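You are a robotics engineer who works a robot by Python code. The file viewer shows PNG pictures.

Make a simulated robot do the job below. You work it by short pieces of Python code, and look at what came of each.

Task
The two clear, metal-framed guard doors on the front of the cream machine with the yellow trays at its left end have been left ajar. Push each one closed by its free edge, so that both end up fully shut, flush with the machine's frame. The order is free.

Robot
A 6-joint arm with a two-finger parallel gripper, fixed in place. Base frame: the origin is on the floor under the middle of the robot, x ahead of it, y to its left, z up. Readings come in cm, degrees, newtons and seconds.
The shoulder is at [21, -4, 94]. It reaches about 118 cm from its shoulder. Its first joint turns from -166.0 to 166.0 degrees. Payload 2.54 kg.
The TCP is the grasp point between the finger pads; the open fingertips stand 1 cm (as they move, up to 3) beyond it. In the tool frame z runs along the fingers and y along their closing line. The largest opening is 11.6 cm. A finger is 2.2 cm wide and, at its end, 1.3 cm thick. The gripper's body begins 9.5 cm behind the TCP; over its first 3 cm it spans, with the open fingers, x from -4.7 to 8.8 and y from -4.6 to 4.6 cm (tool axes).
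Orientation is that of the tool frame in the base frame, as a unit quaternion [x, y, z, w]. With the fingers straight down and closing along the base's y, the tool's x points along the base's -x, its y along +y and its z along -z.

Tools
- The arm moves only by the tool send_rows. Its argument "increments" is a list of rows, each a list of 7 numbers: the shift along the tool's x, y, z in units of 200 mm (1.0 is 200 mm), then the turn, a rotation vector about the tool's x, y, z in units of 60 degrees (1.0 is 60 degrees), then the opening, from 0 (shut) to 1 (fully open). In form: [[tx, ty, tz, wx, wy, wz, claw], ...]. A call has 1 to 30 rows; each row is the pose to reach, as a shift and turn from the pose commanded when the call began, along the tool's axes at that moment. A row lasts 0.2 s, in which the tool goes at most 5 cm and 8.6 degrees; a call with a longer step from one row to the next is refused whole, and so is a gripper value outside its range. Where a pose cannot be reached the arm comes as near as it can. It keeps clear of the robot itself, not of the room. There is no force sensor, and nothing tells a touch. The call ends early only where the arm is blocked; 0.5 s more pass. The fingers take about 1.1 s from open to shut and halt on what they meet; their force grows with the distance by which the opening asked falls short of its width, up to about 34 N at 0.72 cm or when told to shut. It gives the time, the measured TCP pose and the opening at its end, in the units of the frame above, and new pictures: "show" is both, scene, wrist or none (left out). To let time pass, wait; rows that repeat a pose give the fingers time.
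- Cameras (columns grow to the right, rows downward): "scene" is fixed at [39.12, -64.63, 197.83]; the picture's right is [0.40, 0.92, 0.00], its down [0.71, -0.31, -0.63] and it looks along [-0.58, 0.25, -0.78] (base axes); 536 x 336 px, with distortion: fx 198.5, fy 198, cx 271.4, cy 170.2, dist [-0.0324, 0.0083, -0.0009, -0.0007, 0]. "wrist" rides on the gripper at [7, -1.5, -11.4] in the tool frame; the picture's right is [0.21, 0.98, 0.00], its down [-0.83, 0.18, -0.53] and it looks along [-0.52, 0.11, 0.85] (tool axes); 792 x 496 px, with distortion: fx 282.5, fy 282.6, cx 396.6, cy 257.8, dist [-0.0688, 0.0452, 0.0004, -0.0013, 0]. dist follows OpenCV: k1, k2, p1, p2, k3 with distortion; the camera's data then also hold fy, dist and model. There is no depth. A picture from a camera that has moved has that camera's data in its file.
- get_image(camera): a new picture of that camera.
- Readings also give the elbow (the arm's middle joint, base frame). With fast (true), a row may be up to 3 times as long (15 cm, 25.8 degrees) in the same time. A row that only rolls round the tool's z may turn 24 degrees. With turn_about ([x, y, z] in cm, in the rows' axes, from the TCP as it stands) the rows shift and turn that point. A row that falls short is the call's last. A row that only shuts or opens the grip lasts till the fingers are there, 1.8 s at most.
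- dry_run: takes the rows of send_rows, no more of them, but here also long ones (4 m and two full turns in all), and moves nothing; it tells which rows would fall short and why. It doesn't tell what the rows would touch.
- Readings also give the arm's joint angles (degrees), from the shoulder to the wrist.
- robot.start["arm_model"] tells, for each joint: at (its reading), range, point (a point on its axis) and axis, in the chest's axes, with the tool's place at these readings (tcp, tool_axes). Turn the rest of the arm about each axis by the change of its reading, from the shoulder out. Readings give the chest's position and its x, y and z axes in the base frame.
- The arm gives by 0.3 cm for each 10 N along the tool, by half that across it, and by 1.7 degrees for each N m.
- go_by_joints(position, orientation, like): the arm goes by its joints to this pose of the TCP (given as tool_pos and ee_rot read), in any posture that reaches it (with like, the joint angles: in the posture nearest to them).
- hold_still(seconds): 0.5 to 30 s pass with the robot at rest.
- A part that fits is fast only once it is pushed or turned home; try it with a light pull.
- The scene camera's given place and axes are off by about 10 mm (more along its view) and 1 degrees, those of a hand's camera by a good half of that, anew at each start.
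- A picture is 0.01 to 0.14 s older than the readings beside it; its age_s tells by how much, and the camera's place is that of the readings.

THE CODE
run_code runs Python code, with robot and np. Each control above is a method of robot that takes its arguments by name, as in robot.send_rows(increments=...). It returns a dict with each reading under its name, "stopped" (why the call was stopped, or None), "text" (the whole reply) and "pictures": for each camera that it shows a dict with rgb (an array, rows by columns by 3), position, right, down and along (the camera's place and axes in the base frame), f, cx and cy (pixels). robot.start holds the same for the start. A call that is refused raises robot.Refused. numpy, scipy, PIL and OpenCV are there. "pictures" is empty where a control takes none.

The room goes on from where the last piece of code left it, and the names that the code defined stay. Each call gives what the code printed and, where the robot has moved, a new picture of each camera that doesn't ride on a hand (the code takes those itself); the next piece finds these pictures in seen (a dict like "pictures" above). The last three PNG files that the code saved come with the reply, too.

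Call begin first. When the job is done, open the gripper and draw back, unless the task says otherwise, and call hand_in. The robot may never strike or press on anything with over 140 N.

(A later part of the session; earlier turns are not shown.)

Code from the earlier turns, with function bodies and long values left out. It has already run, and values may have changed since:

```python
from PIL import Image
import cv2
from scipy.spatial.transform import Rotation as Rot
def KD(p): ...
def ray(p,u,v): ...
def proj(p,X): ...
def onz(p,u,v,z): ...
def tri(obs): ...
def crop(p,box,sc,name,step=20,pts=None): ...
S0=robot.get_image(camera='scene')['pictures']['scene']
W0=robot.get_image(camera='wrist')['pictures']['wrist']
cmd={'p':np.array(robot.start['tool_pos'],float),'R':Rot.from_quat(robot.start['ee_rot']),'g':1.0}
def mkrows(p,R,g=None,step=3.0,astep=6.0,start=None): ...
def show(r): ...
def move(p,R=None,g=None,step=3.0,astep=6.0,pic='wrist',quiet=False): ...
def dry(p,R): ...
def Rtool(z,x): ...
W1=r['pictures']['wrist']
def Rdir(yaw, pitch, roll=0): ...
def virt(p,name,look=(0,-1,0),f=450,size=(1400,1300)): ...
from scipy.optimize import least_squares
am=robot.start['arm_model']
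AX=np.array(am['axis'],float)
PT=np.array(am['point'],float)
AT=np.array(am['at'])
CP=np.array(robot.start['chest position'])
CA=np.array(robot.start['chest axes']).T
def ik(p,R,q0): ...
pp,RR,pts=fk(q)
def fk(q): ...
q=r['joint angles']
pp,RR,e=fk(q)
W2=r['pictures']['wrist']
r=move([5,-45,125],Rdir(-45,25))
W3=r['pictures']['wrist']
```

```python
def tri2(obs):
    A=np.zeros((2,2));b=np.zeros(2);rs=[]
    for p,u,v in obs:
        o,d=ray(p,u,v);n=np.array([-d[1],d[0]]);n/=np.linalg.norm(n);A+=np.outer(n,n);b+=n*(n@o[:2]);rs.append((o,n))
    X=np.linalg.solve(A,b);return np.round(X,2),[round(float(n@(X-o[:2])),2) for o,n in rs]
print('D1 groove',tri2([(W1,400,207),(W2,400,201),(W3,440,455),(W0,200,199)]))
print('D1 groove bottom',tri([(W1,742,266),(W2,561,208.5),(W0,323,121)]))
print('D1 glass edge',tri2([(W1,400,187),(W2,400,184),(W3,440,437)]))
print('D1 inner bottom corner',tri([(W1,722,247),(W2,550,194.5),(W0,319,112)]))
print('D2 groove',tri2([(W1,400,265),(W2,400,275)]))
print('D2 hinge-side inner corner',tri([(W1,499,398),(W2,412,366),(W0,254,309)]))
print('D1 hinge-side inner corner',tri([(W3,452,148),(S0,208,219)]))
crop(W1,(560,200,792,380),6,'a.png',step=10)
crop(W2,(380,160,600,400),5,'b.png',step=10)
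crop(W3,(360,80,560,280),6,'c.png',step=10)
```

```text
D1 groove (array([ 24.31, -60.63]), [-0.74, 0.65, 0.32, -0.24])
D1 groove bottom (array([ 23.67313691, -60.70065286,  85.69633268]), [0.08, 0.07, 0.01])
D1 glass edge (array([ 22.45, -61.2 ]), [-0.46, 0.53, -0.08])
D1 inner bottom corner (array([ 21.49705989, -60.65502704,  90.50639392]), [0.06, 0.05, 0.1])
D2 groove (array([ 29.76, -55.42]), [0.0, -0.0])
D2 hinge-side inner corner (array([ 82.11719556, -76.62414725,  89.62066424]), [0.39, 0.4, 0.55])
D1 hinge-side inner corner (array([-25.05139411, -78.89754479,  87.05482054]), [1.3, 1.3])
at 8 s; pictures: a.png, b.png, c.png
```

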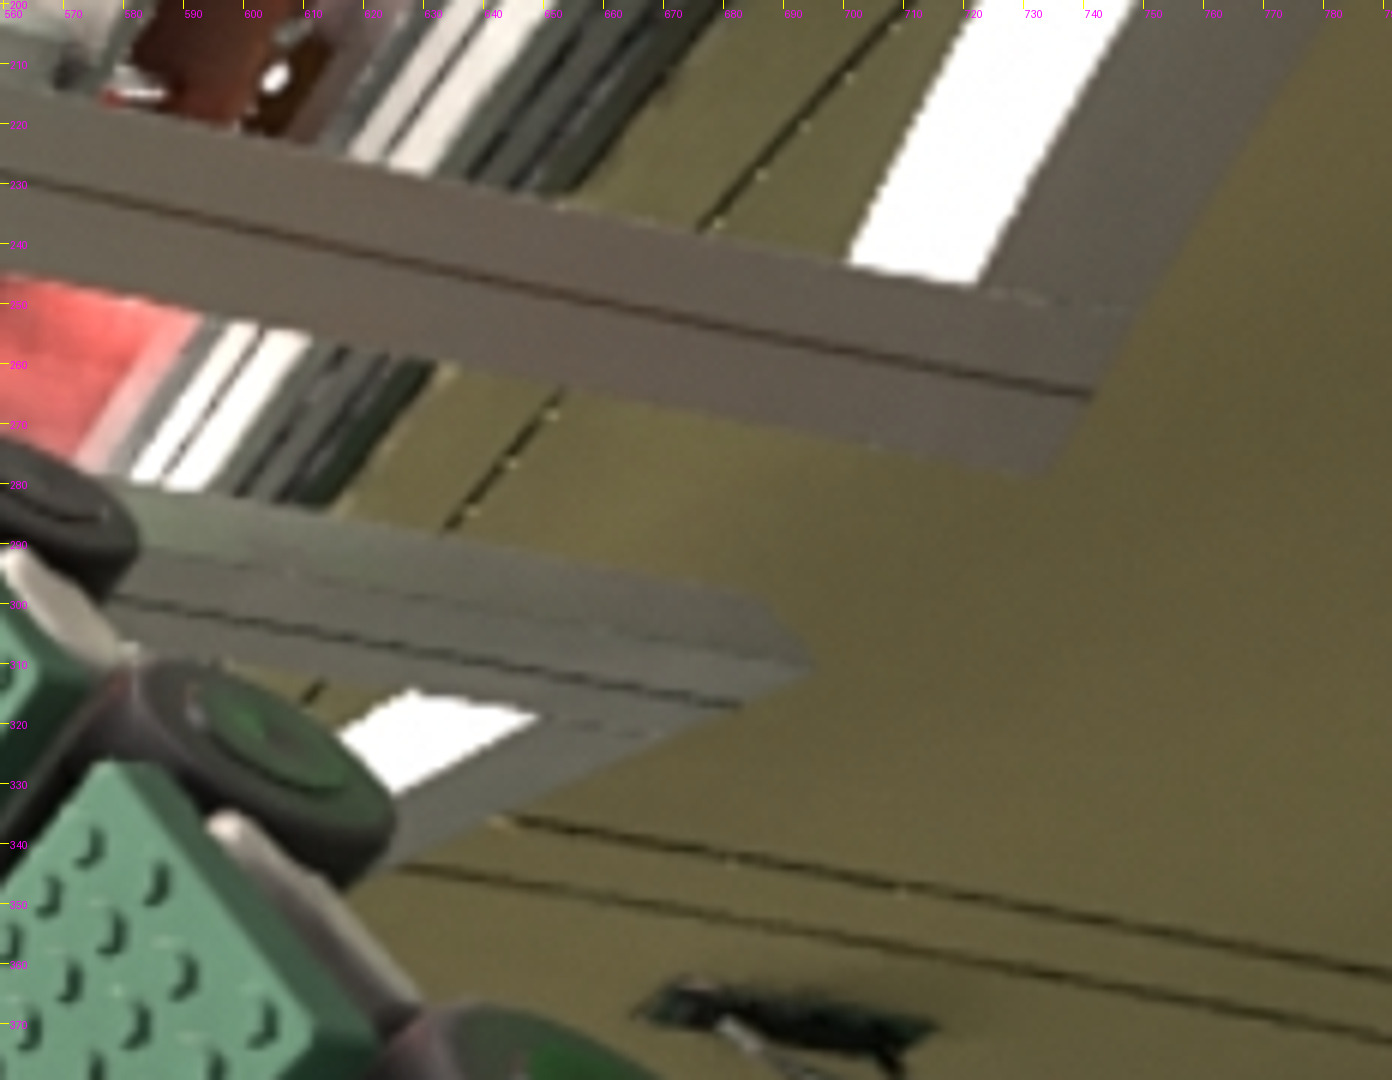

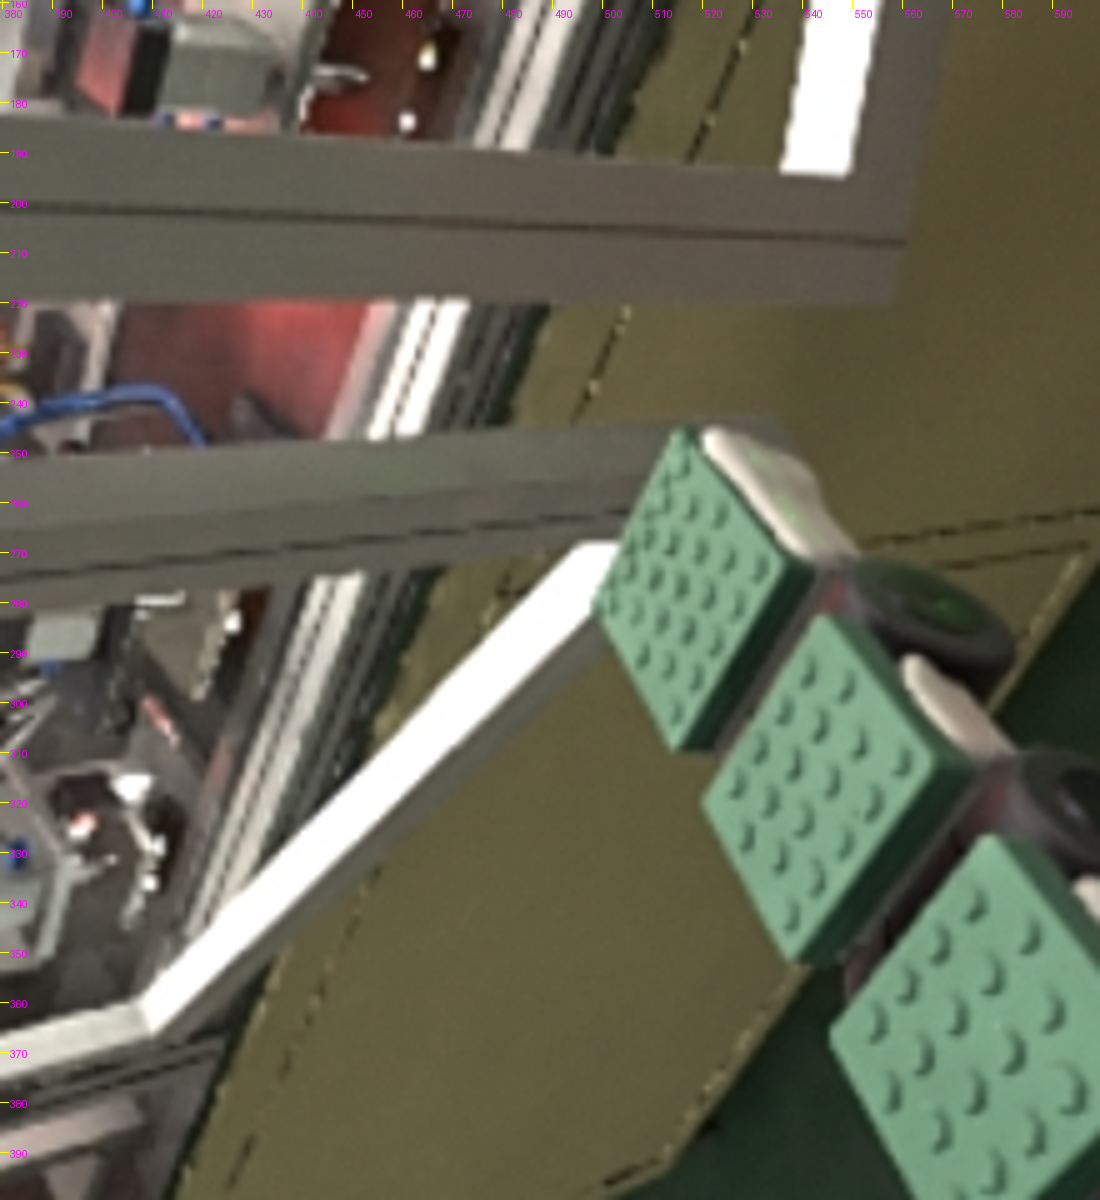

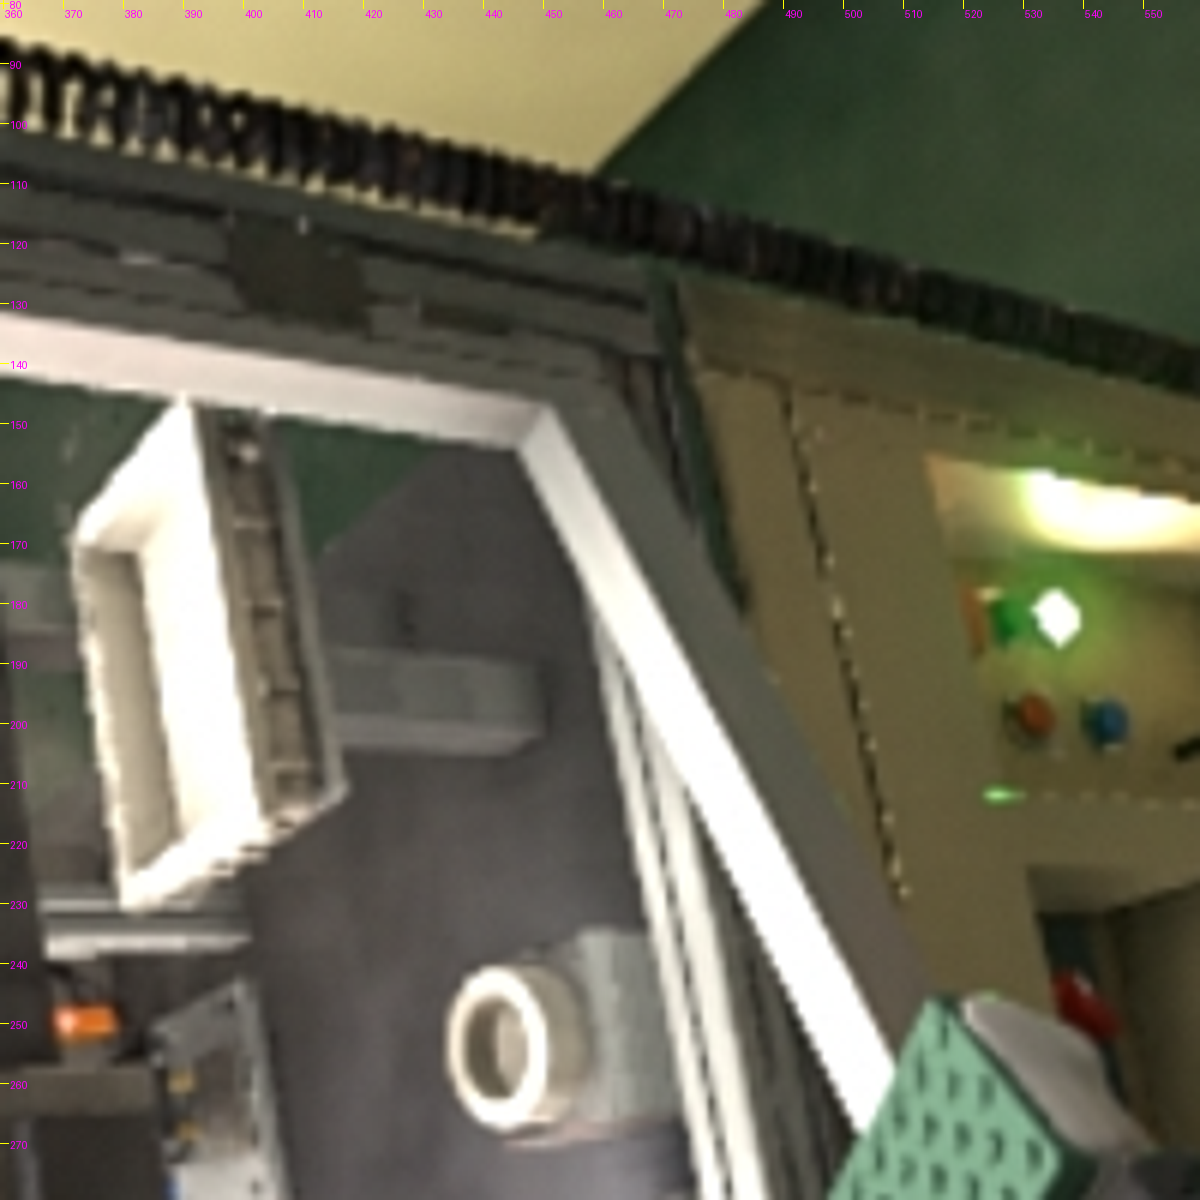

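```python
np.set_printoptions(precision=2,suppress=True)
zb=85.8
print('D1 bottom: groove,',onz(W1,741,265,zb),onz(W2,560.5,208,zb),'corner',onz(W1,733,279,zb),onz(W2,557,220,zb),'far along',onz(W1,780,200,zb),onz(W2,571,160,zb))
print('D1 hinge bottom',onz(W3,458,138,zb),'along',onz(W3,514,245,zb), 'inner', onz(W3,450,146.5,zb+4),onz(W3,508,256,zb+4))
print('D2 bottom: groove',onz(W1,683,317,zb),'corner',onz(W1,695,310,zb),'back corner',onz(W1,686,298,zb),onz(W1,624,344,zb))
print('D2 tri corner',tri([(W1,695,310),(W0,324,156)]),tri([(W1,686,298),(W2,534,243),(W0,319,152)]))
print('D2 inner',tri([(W1,649,319),(W0,313,175)]), 'hinge inner',onz(W2,410,366,zb+4),onz(W1,499,398,zb+4))
print('frame sill front top edge', [onz(W2,u,v,zb) for u,v in [(486,190),(473,220),(461,245),(451,274)]],[onz(W1,u,v,zb) for u,v in [(631,228),(611,255),(593,281),(655,200)]])
print('handle2',tri([(W1,342,314),(W2,181,365),(W0,208,371)]),tri([(W1,410,324),(W2,277,345),(W0,250,308)]))
print('handle1',tri([(W1,367,130),(W2,86,86),(W0,165,105)]))
# vanishing direction of the frame from scene cam
for z in (182,184,186): print(z,[onz(S0,u,v,z) for u,v in [(122,45),(108,160),(91,335)]])
```

```text
D1 bottom: groove, [ 23.5  -60.79  85.8 ] [ 23.69 -60.76  85.8 ] corner [ 25.44 -60.15  85.8 ] [ 25.65 -60.31  85.8 ] far along [ 15.31 -63.6   85.8 ] [ 16.51 -62.98  85.8 ]
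D1 hinge bottom [-28.67 -77.96  85.8 ] along [ -0.21 -69.11  85.8 ] inner [-25.23 -76.94  89.8 ] [  2.05 -67.71  89.8 ]
D2 bottom: groove [ 33.35 -60.66  85.8 ] corner [ 31.49 -60.29  85.8 ] back corner [ 30.78 -62.24  85.8 ] [ 43.71 -64.09  85.8 ]
D2 tri corner (array([ 31.03, -59.52,  87.06]), [0.01, 0.01]) (array([ 29.92, -60.4 ,  88.67]), [0.11, 0.09, 0.02])
D2 inner (array([ 35.11, -61.09,  89.96]), [0.01, 0.01]) hinge inner [ 82.8  -76.77  89.8 ] [ 82.54 -76.77  89.8 ]
frame sill front top edge [array([ 27.21, -77.58,  85.8 ]), array([ 34.51, -78.04,  85.8 ]), array([ 41.53, -78.8 ,  85.8 ]), array([ 49.91, -78.49,  85.8 ])] [array([ 25.94, -77.8 ,  85.8 ]), array([ 32.35, -77.93,  85.8 ]), array([ 39.12, -77.83,  85.8 ]), array([ 19.87, -77.2 ,  85.8 ])]
handle2 (array([ 41.36, -59.12, 137.87]), [0.32, 0.32, 0.51]) (array([ 41.18, -59.01, 128.45]), [0.52, 0.49, 0.34])
handle1 (array([ 16.88, -58.15, 138.18]), [0.38, 0.13, 0.25])
182 [array([-18.23, -75.63, 182.  ]), array([ 18.99, -75.33, 182.  ]), array([ 35.1 , -75.14, 182.  ])]
184 [array([-10.98, -74.24, 184.  ]), array([ 21.54, -73.98, 184.  ]), array([ 35.61, -73.81, 184.  ])]
186 [array([ -3.74, -72.85, 186.  ]), array([ 24.08, -72.63, 186.  ]), array([ 36.11, -72.48, 186.  ])]
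at 8 s; pictures: none, as the robot has not moved
```

```python
q0=r['joint angles']
for P,R in [([19,-47,116],Rdir(18,20,90)),([23,-57,116],Rdir(18,20,90)),([26.4,-77,116],Rdir(18,20,90)),([33.5,-50,116],Rdir(-10,20,90)),([33.5,-57,116],Rdir(-10,20,90)),([30.6,-77,116],Rdir(-10,20,90))]:
    qq,c=ik(np.array(P,float),R,[91,-20,0,70,0,30,0]);print(P,np.round(qq),round(c,3),np.round(fk(qq)[2]))
r=robot.send_rows(increments=[[0,0,0,0,0,0,0]]);cmd['g']=0.0;show(r)
dry([19,-47,116],Rdir(18,20,90))
```

```text
[19, -47, 116] [113. -36.   0.  98.  61.  45. -69.] 0.0 [ 31.  20. 130.]
[23, -57, 116] [ 99. -22.   0. 106.  52.  33. -56.] 0.0 [ 24.  12. 135.]
[26.4, -77, 116] [ 92.   5.   0. 111.  43.  28. -47.] 0.0 [ 21.  -8. 138.]
[33.5, -50, 116] [ 55. -26.   0. 104. -63.  49.  71.] 0.0 [ 10.  12. 134.]
[33.5, -57, 116] [ 61. -17.   0. 108. -60.  43.  67.] 0.0 [ 15.   7. 137.]
[30.6, -77, 116] [ 75.   7.   0. 110. -49.  32.  54.] 0.0 [ 22.  -9. 138.]
{'t': 9.5, 'tool_pos': [5.0, -44.47, 125.19], 'ee_rot': [0.327, 0.779, -0.491, -0.213], 'opening': 0.0, 'joint angles': [89.8, -32.7, 0.0, 83.9, -57.0, 51.5, -22.7], 'elbow': [21.02, 19.96, 131.54], 'stopped': None}
every row is in reach
at 10 s; pictures: scene
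```

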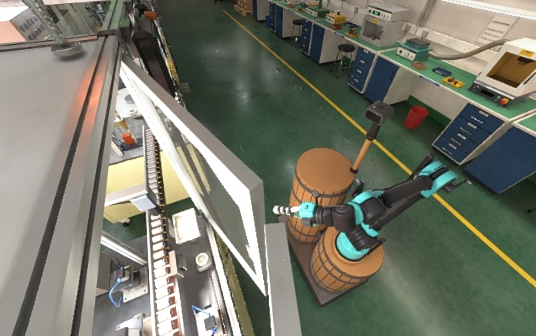

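```python
R1=Rdir(18,20,90)
r=move([19.3,-47.5,116],R1,astep=5)
r=robot.hold_still(seconds=0.5);show(r)
W4=robot.get_image(camera='wrist')['pictures']['wrist']
crop(W4,(0,0,792,496),2,'a.png',step=40,pts=proj(W4,[[23.6,-60.75,z] for z in range(86,180,6)]+[[33.3,-60.5,z] for z in range(86,180,6)]))
```

```text
{'t': 13.3, 'tool_pos': [19.26, -47.07, 116.14], 'ee_rot': [0.492, 0.659, -0.337, 0.459], 'opening': 0.0, 'joint angles': [111.7, -36.4, 0.0, 97.3, 59.0, 43.0, -65.8], 'elbow': [30.75, 20.57, 129.91], 'stopped': None}
{'t': 13.8, 'tool_pos': [19.26, -47.06, 116.13], 'ee_rot': [0.491, 0.66, -0.335, 0.459], 'opening': 0.0, 'joint angles': [111.7, -36.3, 0.0, 97.3, 58.9, 43.2, -65.8], 'elbow': [30.93, 20.47, 130.16], 'stopped': None}
at 14 s; pictures: scene, a.png
```

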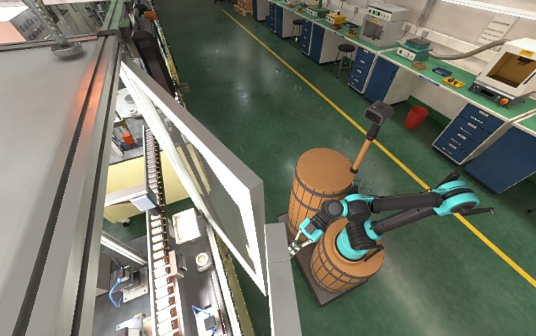

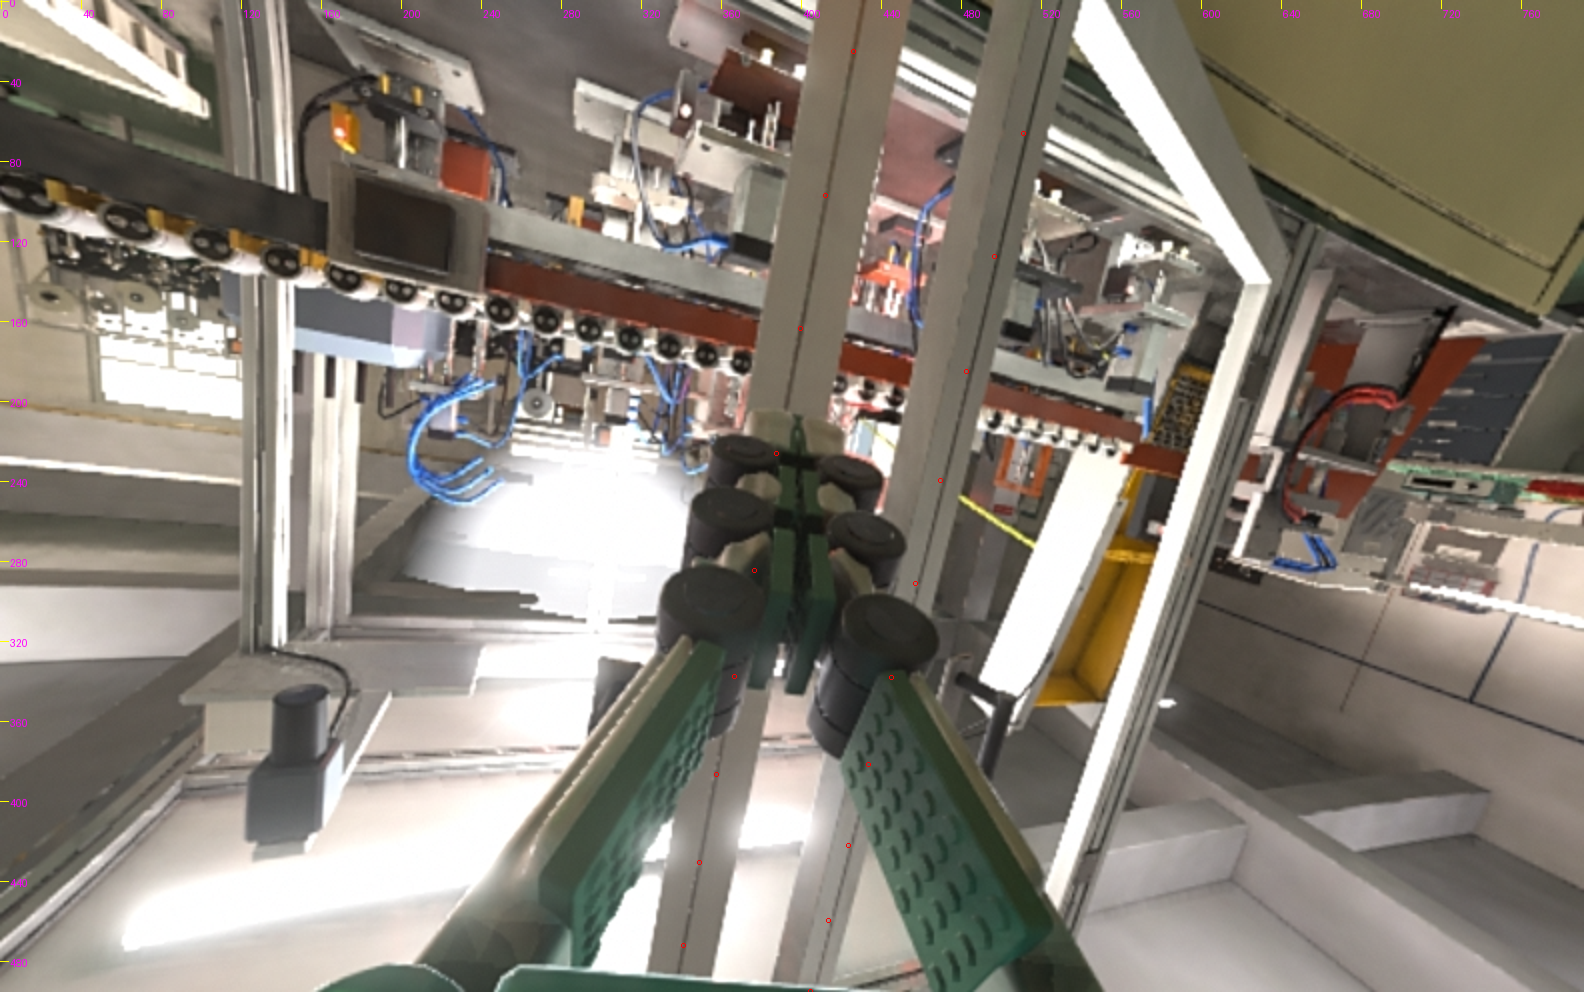

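```python
def tool(r): return np.array(r['tool_pos']),Rot.from_quat(r['ee_rot'])
P,R=tool(r)
o,d=ray(W4,398,207);ot=R.inv().apply(o-P);dt=R.inv().apply(d)
print(ot,[ot+dt*(x-ot[0])/dt[0] for x in (1.1,0.8,0)])
r=move([22.3,-56.0,116],R1,step=1.5)
W5=r['pictures']['wrist']
crop(W5,(0,0,792,496),2,'a.png',step=40,pts=proj(W5,[[23.6,-60.75,z] for z in range(86,180,6)]+[[33.3,-60.5,z] for z in range(86,180,6)]))
```

```text
[  7.07  -1.55 -11.4 ] [array([ 1.1 , -0.2 ,  3.68]), array([ 0.8 , -0.14,  4.44]), array([0.  , 0.05, 6.46])]
{'t': 16.2, 'tool_pos': [22.21, -55.47, 115.87], 'ee_rot': [0.491, 0.66, -0.335, 0.458], 'opening': 0.0, 'joint angles': [100.6, -23.9, 0.0, 104.7, 50.9, 34.1, -55.5], 'elbow': [24.59, 13.7, 134.49], 'stopped': None}
at 16 s; pictures: scene, a.png
```

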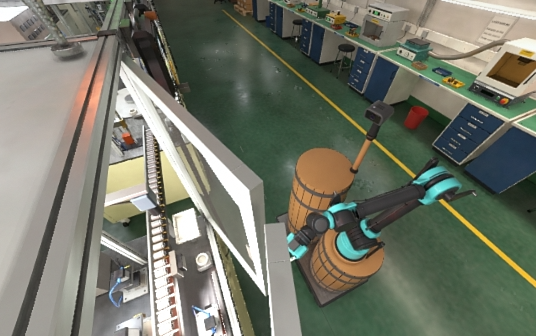

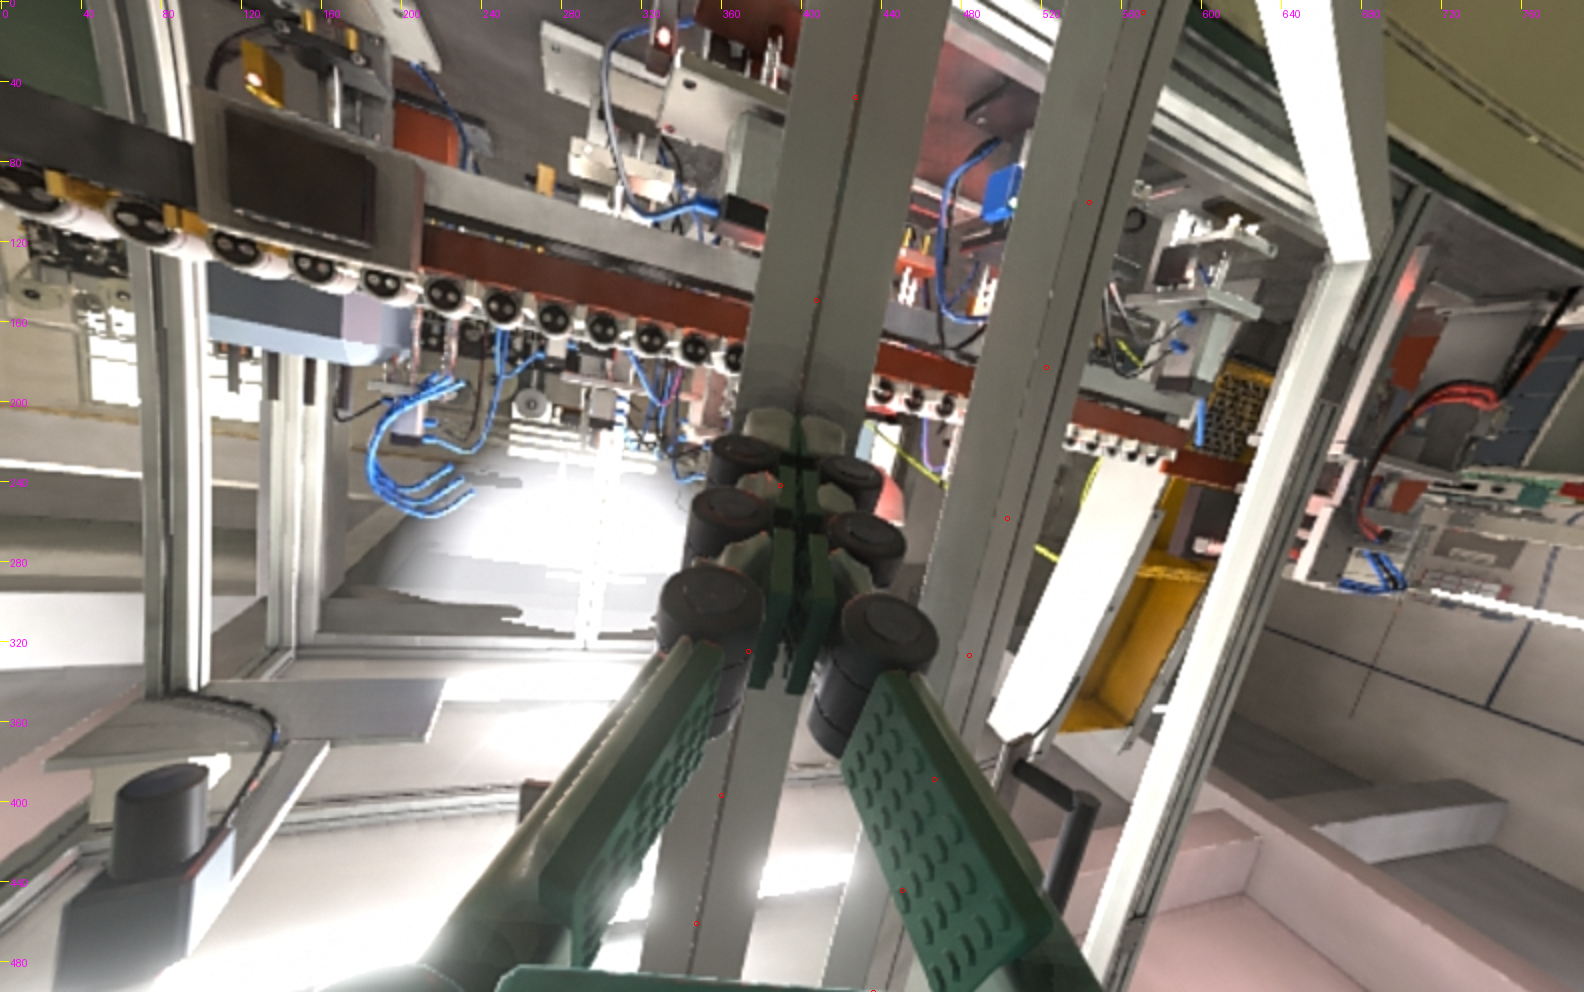

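```python
H1=np.array([-28.7,-78.0]);H2=np.array([86.5,-78.0])
def tip_off(R):
    z=R.apply([0,0,1]);h=z[:2]/np.linalg.norm(z[:2]);return 3.2*h
def tcp1(th,rad=54.9):
    g=H1+rad*np.array([np.cos(np.radians(th)),np.sin(np.radians(th))]);return np.r_[g-tip_off(R1),116]
def path(ps,step=0.8,pic='wrist'):
    p0,R0=cmd['p'],cmd['R'];rows=[];last=p0
    for p in ps:
        n=int(max(1,np.ceil(np.linalg.norm(p-last)/step)))
        for k in range(1,n+1):
            rows.append(list(map(float,np.r_[R0.inv().apply(last+(p-last)*k/n-p0)/20,0,0,0,cmd['g']])))
        last=p
    assert len(rows)<=30
    r=robot.send_rows(increments=rows,show=pic)
    if r['stopped']:
        print('STOPPED',r['text']);cmd['p']=np.array(r['tool_pos'],float);cmd['R']=Rot.from_quat(r['ee_rot'])
    else: cmd['p']=np.array(last,float)
    show(r);print('cmd',cmd['p'],'meas-cmd',np.array(r['tool_pos'])-cmd['p'])
    return r
r=path([tcp1(t) for t in (18,15,12,9)],step=0.7)
W6=r['pictures']['wrist']
def groove1(th,rad=55.1): 
    g=H1+rad*np.array([np.cos(np.radians(th)),np.sin(np.radians(th))]);return [[g[0],g[1],z] for z in range(86,180,6)]
crop(W6,(0,0,792,496),2,'a.png',step=40,pts=proj(W6,groove1(9.5)))
```

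```text
{'t': 20.4, 'tool_pos': [24.25, -66.08, 115.63], 'ee_rot': [0.491, 0.66, -0.335, 0.458], 'opening': 0.0, 'joint angles': [95.0, -9.0, 0.0, 109.9, 44.8, 29.9, -48.4], 'elbow': [21.49, 2.78, 138.03], 'stopped': None}
cmd [ 24.54 -66.37 116.  ] meas-cmd [-0.29  0.29 -0.37]
at 20 s; pictures: scene, a.png
```

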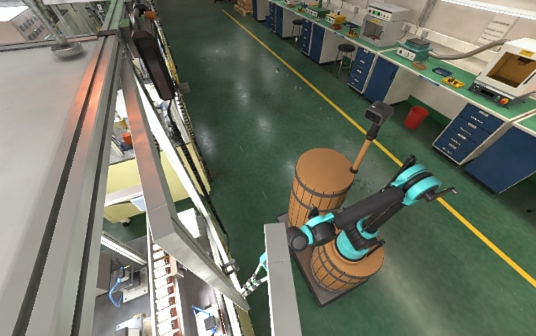

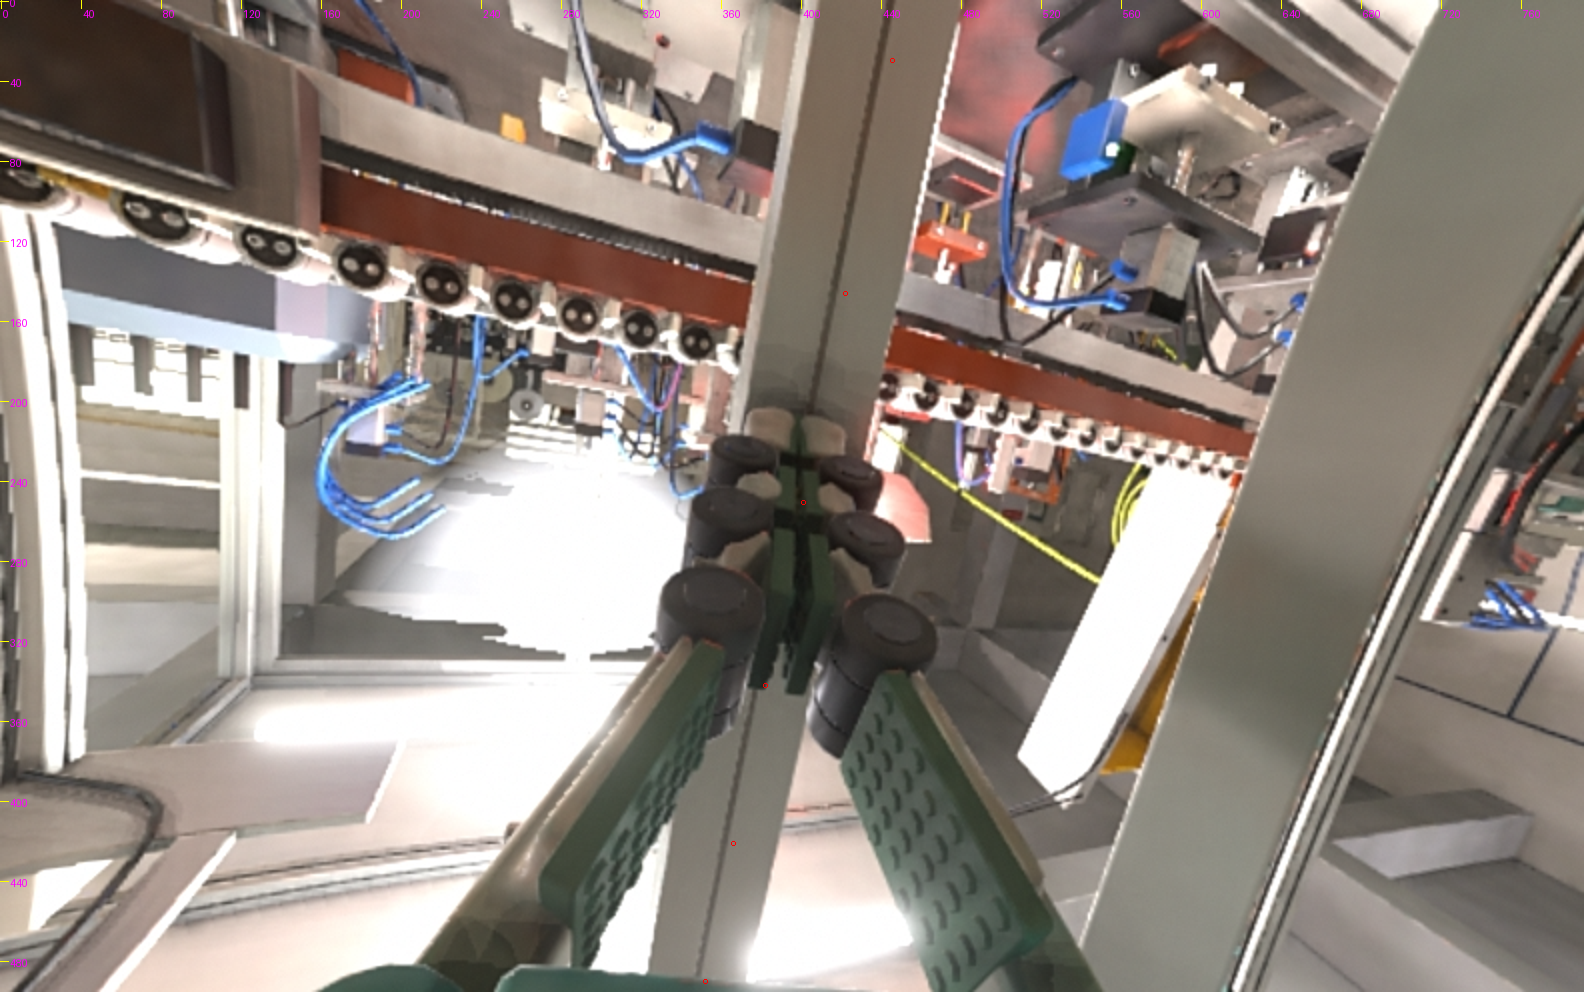

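```python
r=path([tcp1(t) for t in (6,4,2)],step=0.6)
W7=r['pictures']['wrist']
crop(W7,(0,0,792,496),2,'a.png',step=40,pts=proj(W7,groove1(2.3)))
S=robot.get_image(camera='scene')['pictures']['scene']
crop(S,(80,20,340,336),4,'b.png')
```

```text
{'t': 23.2, 'tool_pos': [24.81, -72.21, 115.58], 'ee_rot': [0.492, 0.661, -0.334, 0.457], 'opening': 0.0, 'joint angles': [93.7, -0.7, 0.0, 110.8, 43.1, 29.3, -46.5], 'elbow': [21.21, -3.46, 138.66], 'stopped': None}
cmd [ 25.18 -73.04 116.  ] meas-cmd [-0.37  0.83 -0.42]
at 23 s; pictures: scene, a.png, b.png
```

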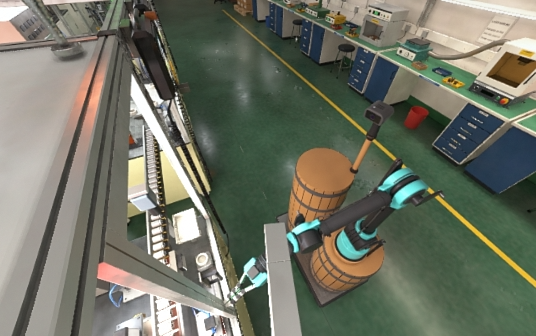

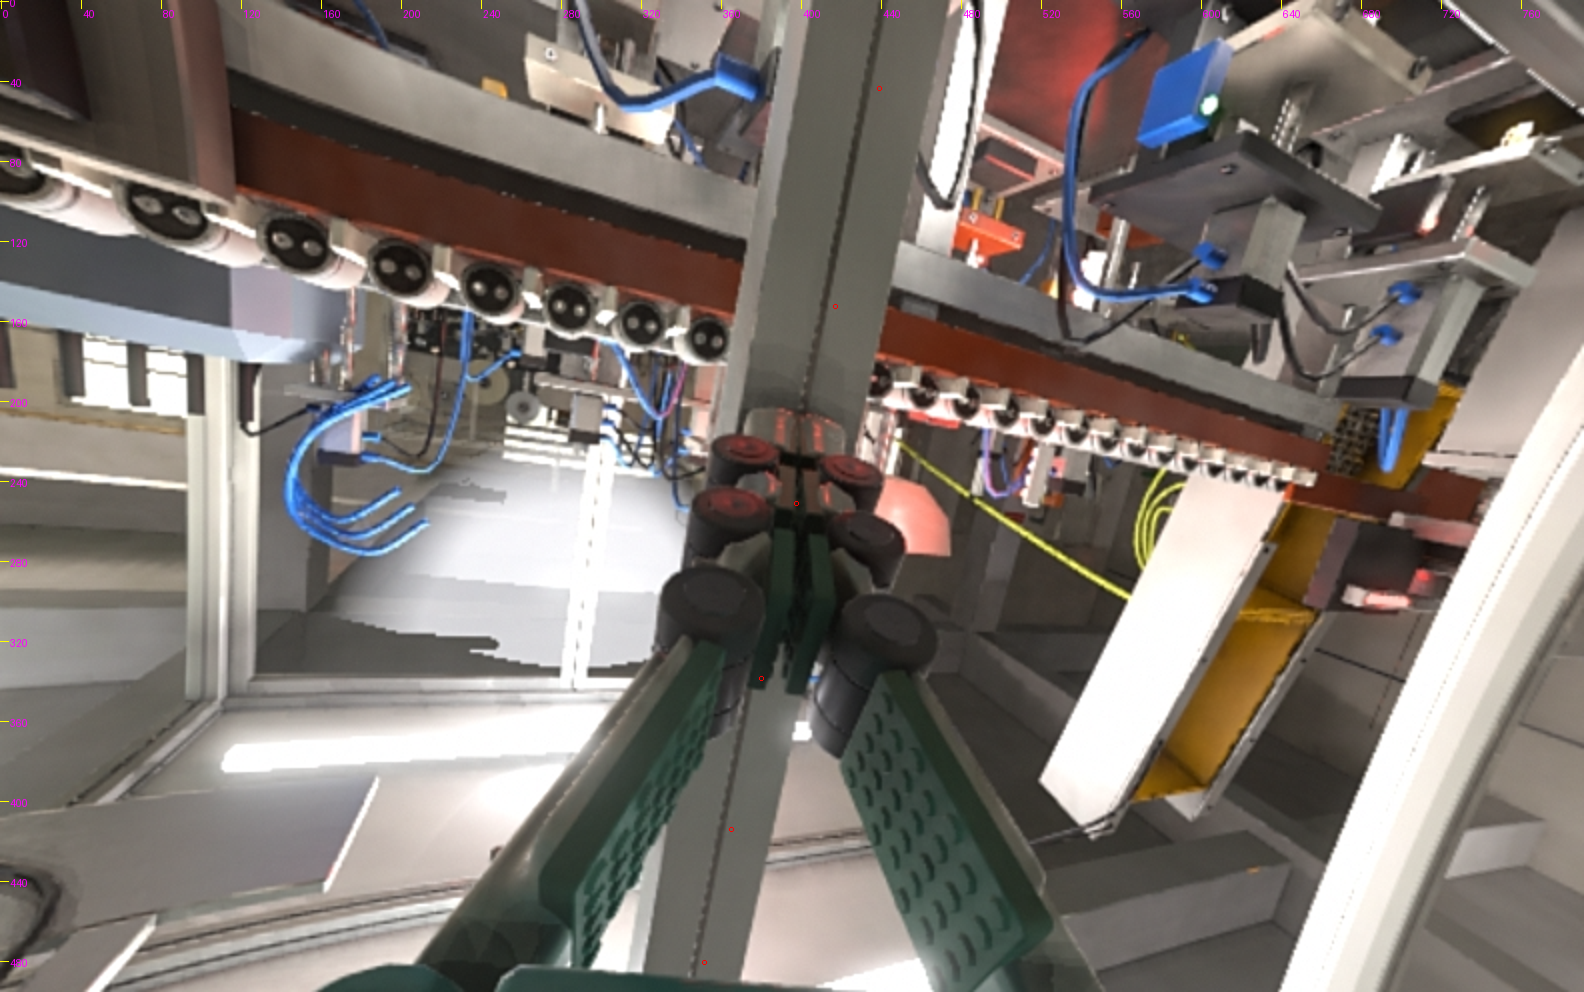

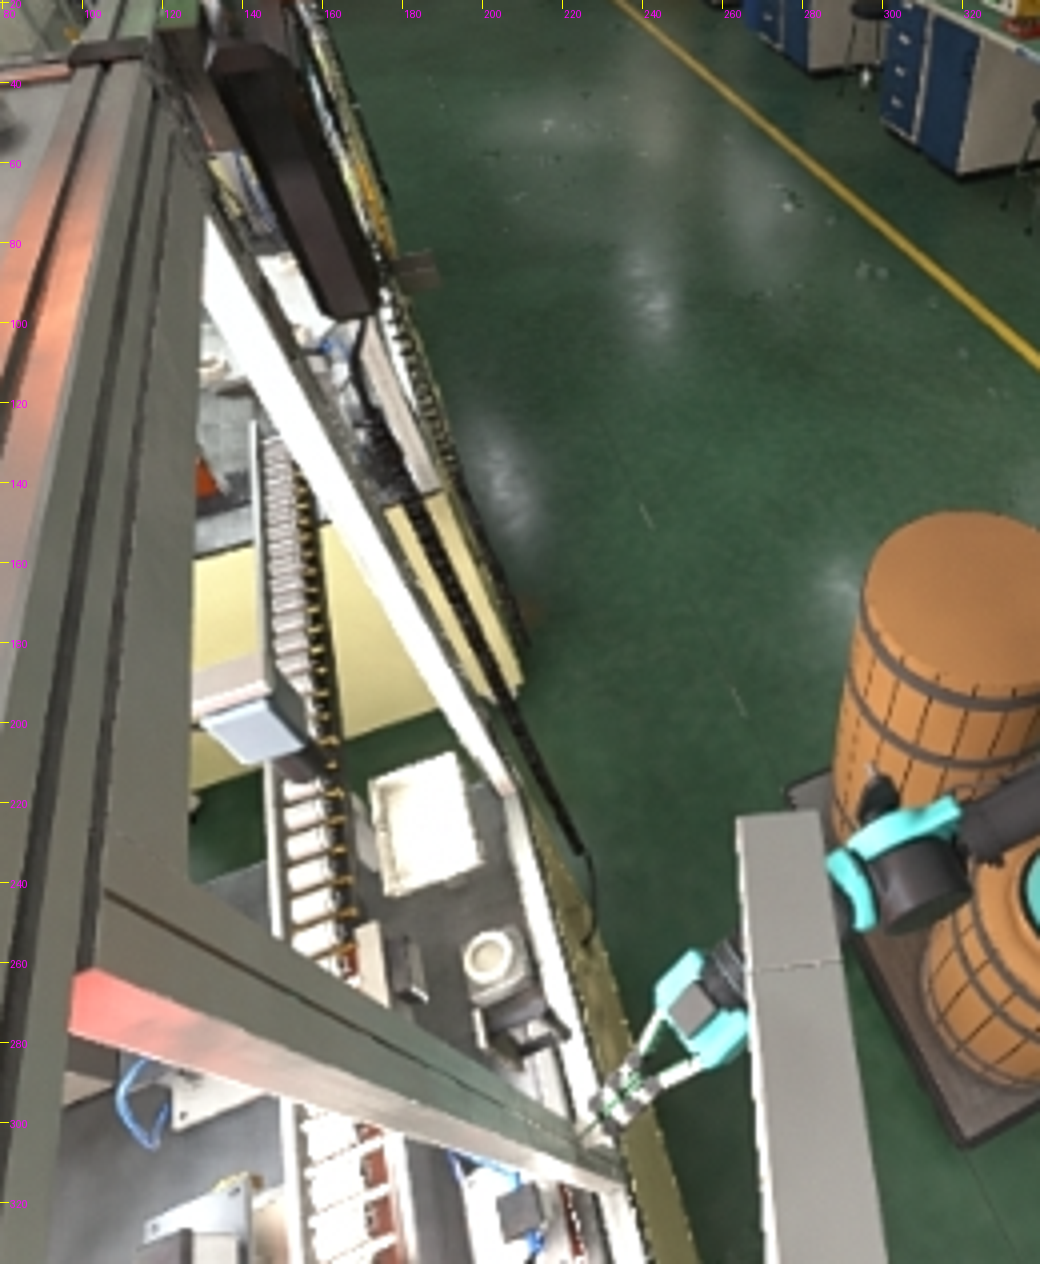

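```python
Sa=S
r=path([cmd['p']+np.array([0,-0.6,0])],step=0.3,pic='both')
Sb=r['pictures']['scene']
def side(ps,box,sc,name):
    ims=[Image.fromarray(p['rgb']).crop(box).resize(((box[2]-box[0])*sc,(box[3]-box[1])*sc),Image.BICUBIC) for p in ps]
    W=Image.new('RGB',(sum(i.width for i in ims)+5*len(ims),ims[0].height));x=0
    for i in ims: W.paste(i,(x,0));x+=i.width+5
    W.save(name)
side([S0,Sa,Sb],(80,200,140,320),8,'a.png')
```

```text
{'t': 24.0, 'tool_pos': [24.8, -72.23, 115.59], 'ee_rot': [0.492, 0.662, -0.333, 0.456], 'opening': 0.0, 'joint angles': [93.8, -0.4, 0.0, 110.9, 43.0, 29.5, -46.5], 'elbow': [20.88, -3.84, 138.76], 'stopped': None}
cmd [ 25.18 -73.64 116.  ] meas-cmd [-0.38  1.41 -0.41]
at 24 s; pictures: scene, a.png
```

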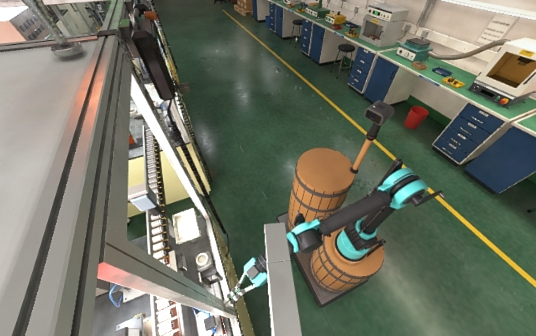

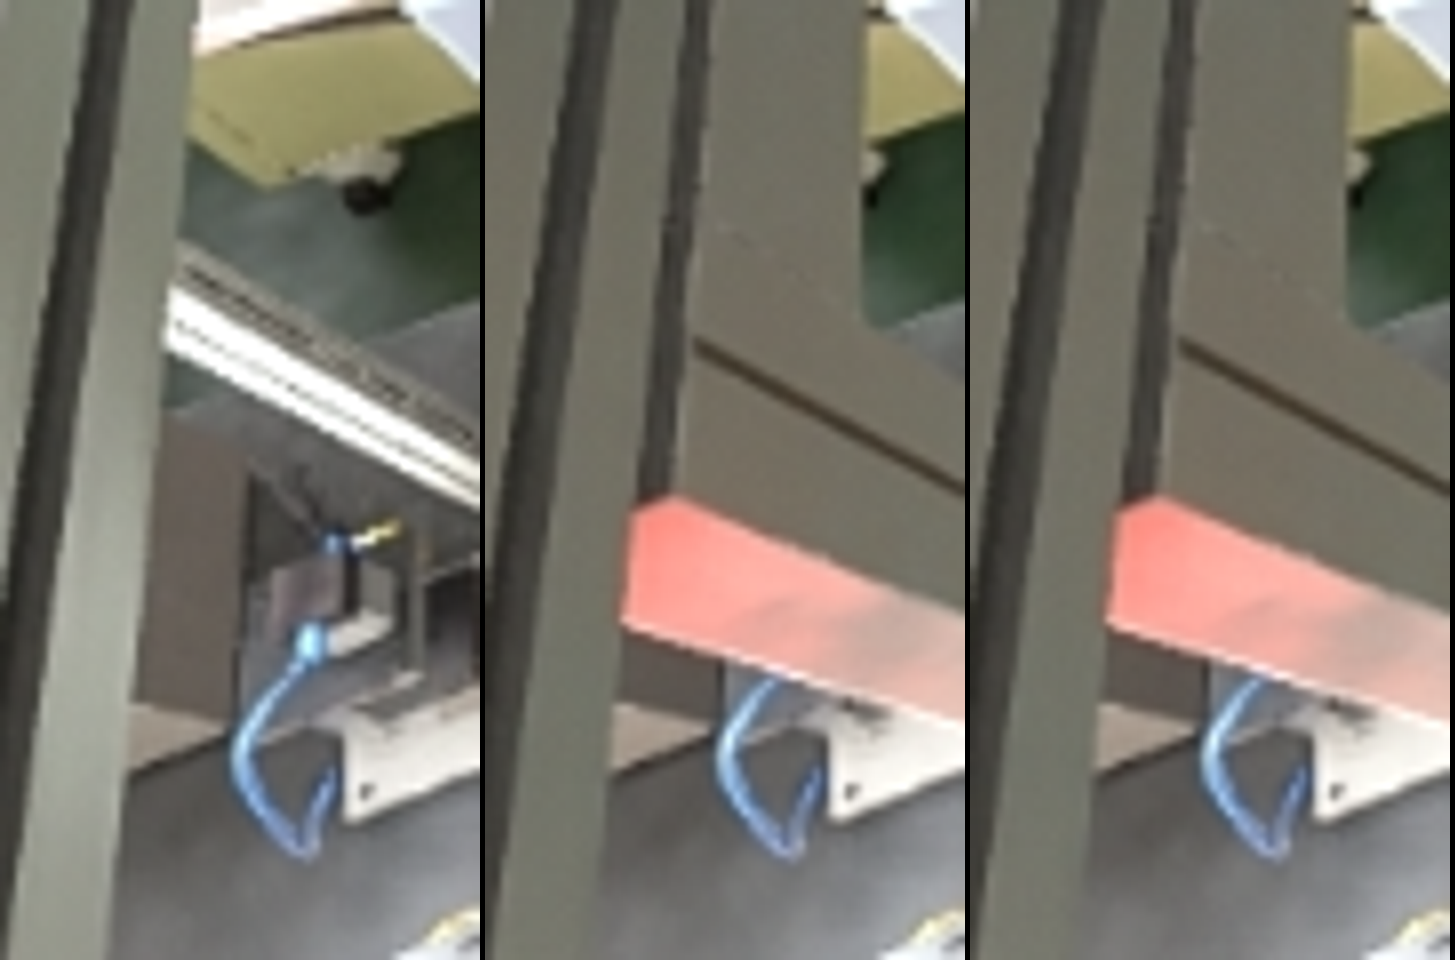

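```python
# rectify the scene picture onto a vertical plane y=const and a horizontal plane
def ortho(p,O,U,V,size,name=None):
    W,H=size;uu,vv=np.meshgrid(np.arange(W),np.arange(H))
    X=np.array(O,float)+uu[...,None]*np.array(U,float)+vv[...,None]*np.array(V,float)
    uv=proj(p,X.reshape(-1,3)).reshape(H,W,2).astype('f4')
    im=cv2.remap(p['rgb'],uv[...,0],uv[...,1],cv2.INTER_CUBIC)
    if name: Image.fromarray(im).save(name)
    return im
a=ortho(S0,[-40,-84,172],[0.06,0,0],[0,0.04,0],(1400,400))
b=ortho(Sb,[-40,-84,172],[0.06,0,0],[0,0.04,0],(1400,400))
Image.fromarray(np.clip(np.vstack([a,b]).astype(float)*1.6,0,255).astype('u1')).save('a.png')
```

```text
at 24 s; pictures: a.png
```

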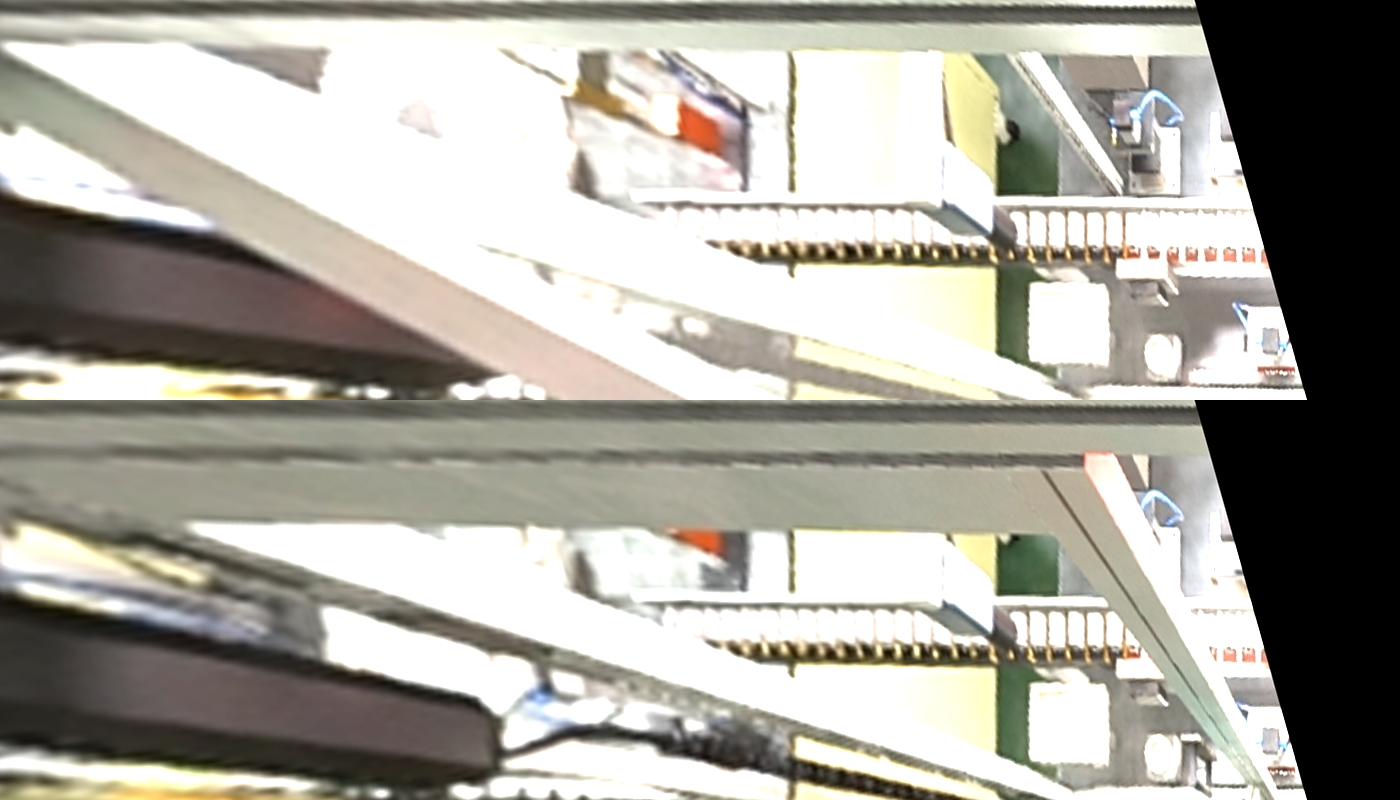

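```python
r=path([np.array([24.9,-70,116.]),np.array([22.5,-60,116.])],step=1.2)
W8=r['pictures']['wrist']
r=path([np.array([20,-48,116.])],step=2.5,pic='both')
W9=r['pictures']['wrist'];Sc=r['pictures']['scene']
side([Sb,Sc],(80,200,140,320),8,'a.png')
crop(W8,(0,0,792,496),2,'b.png',step=40)
crop(W9,(0,0,792,496),2,'c.png',step=40)
```

```text
{'t': 27.1, 'tool_pos': [22.42, -59.69, 115.69], 'ee_rot': [0.493, 0.66, -0.336, 0.458], 'opening': 0.0, 'joint angles': [99.1, -17.6, 0.0, 107.5, 49.4, 32.9, -53.8], 'elbow': [23.21, 9.16, 136.49], 'stopped': None}
cmd [ 22.5 -60.  116. ] meas-cmd [-0.08  0.31 -0.31]
{'t': 28.5, 'tool_pos': [19.91, -47.55, 116.1], 'ee_rot': [0.492, 0.659, -0.337, 0.458], 'opening': 0.0, 'joint angles': [109.7, -36.0, 0.0, 97.5, 57.7, 41.5, -64.2], 'elbow': [29.9, 20.9, 129.81], 'stopped': None}
cmd [ 20. -48. 116.] meas-cmd [-0.09  0.45  0.1 ]
at 28 s; pictures: scene, a.png, b.png, c.png
```

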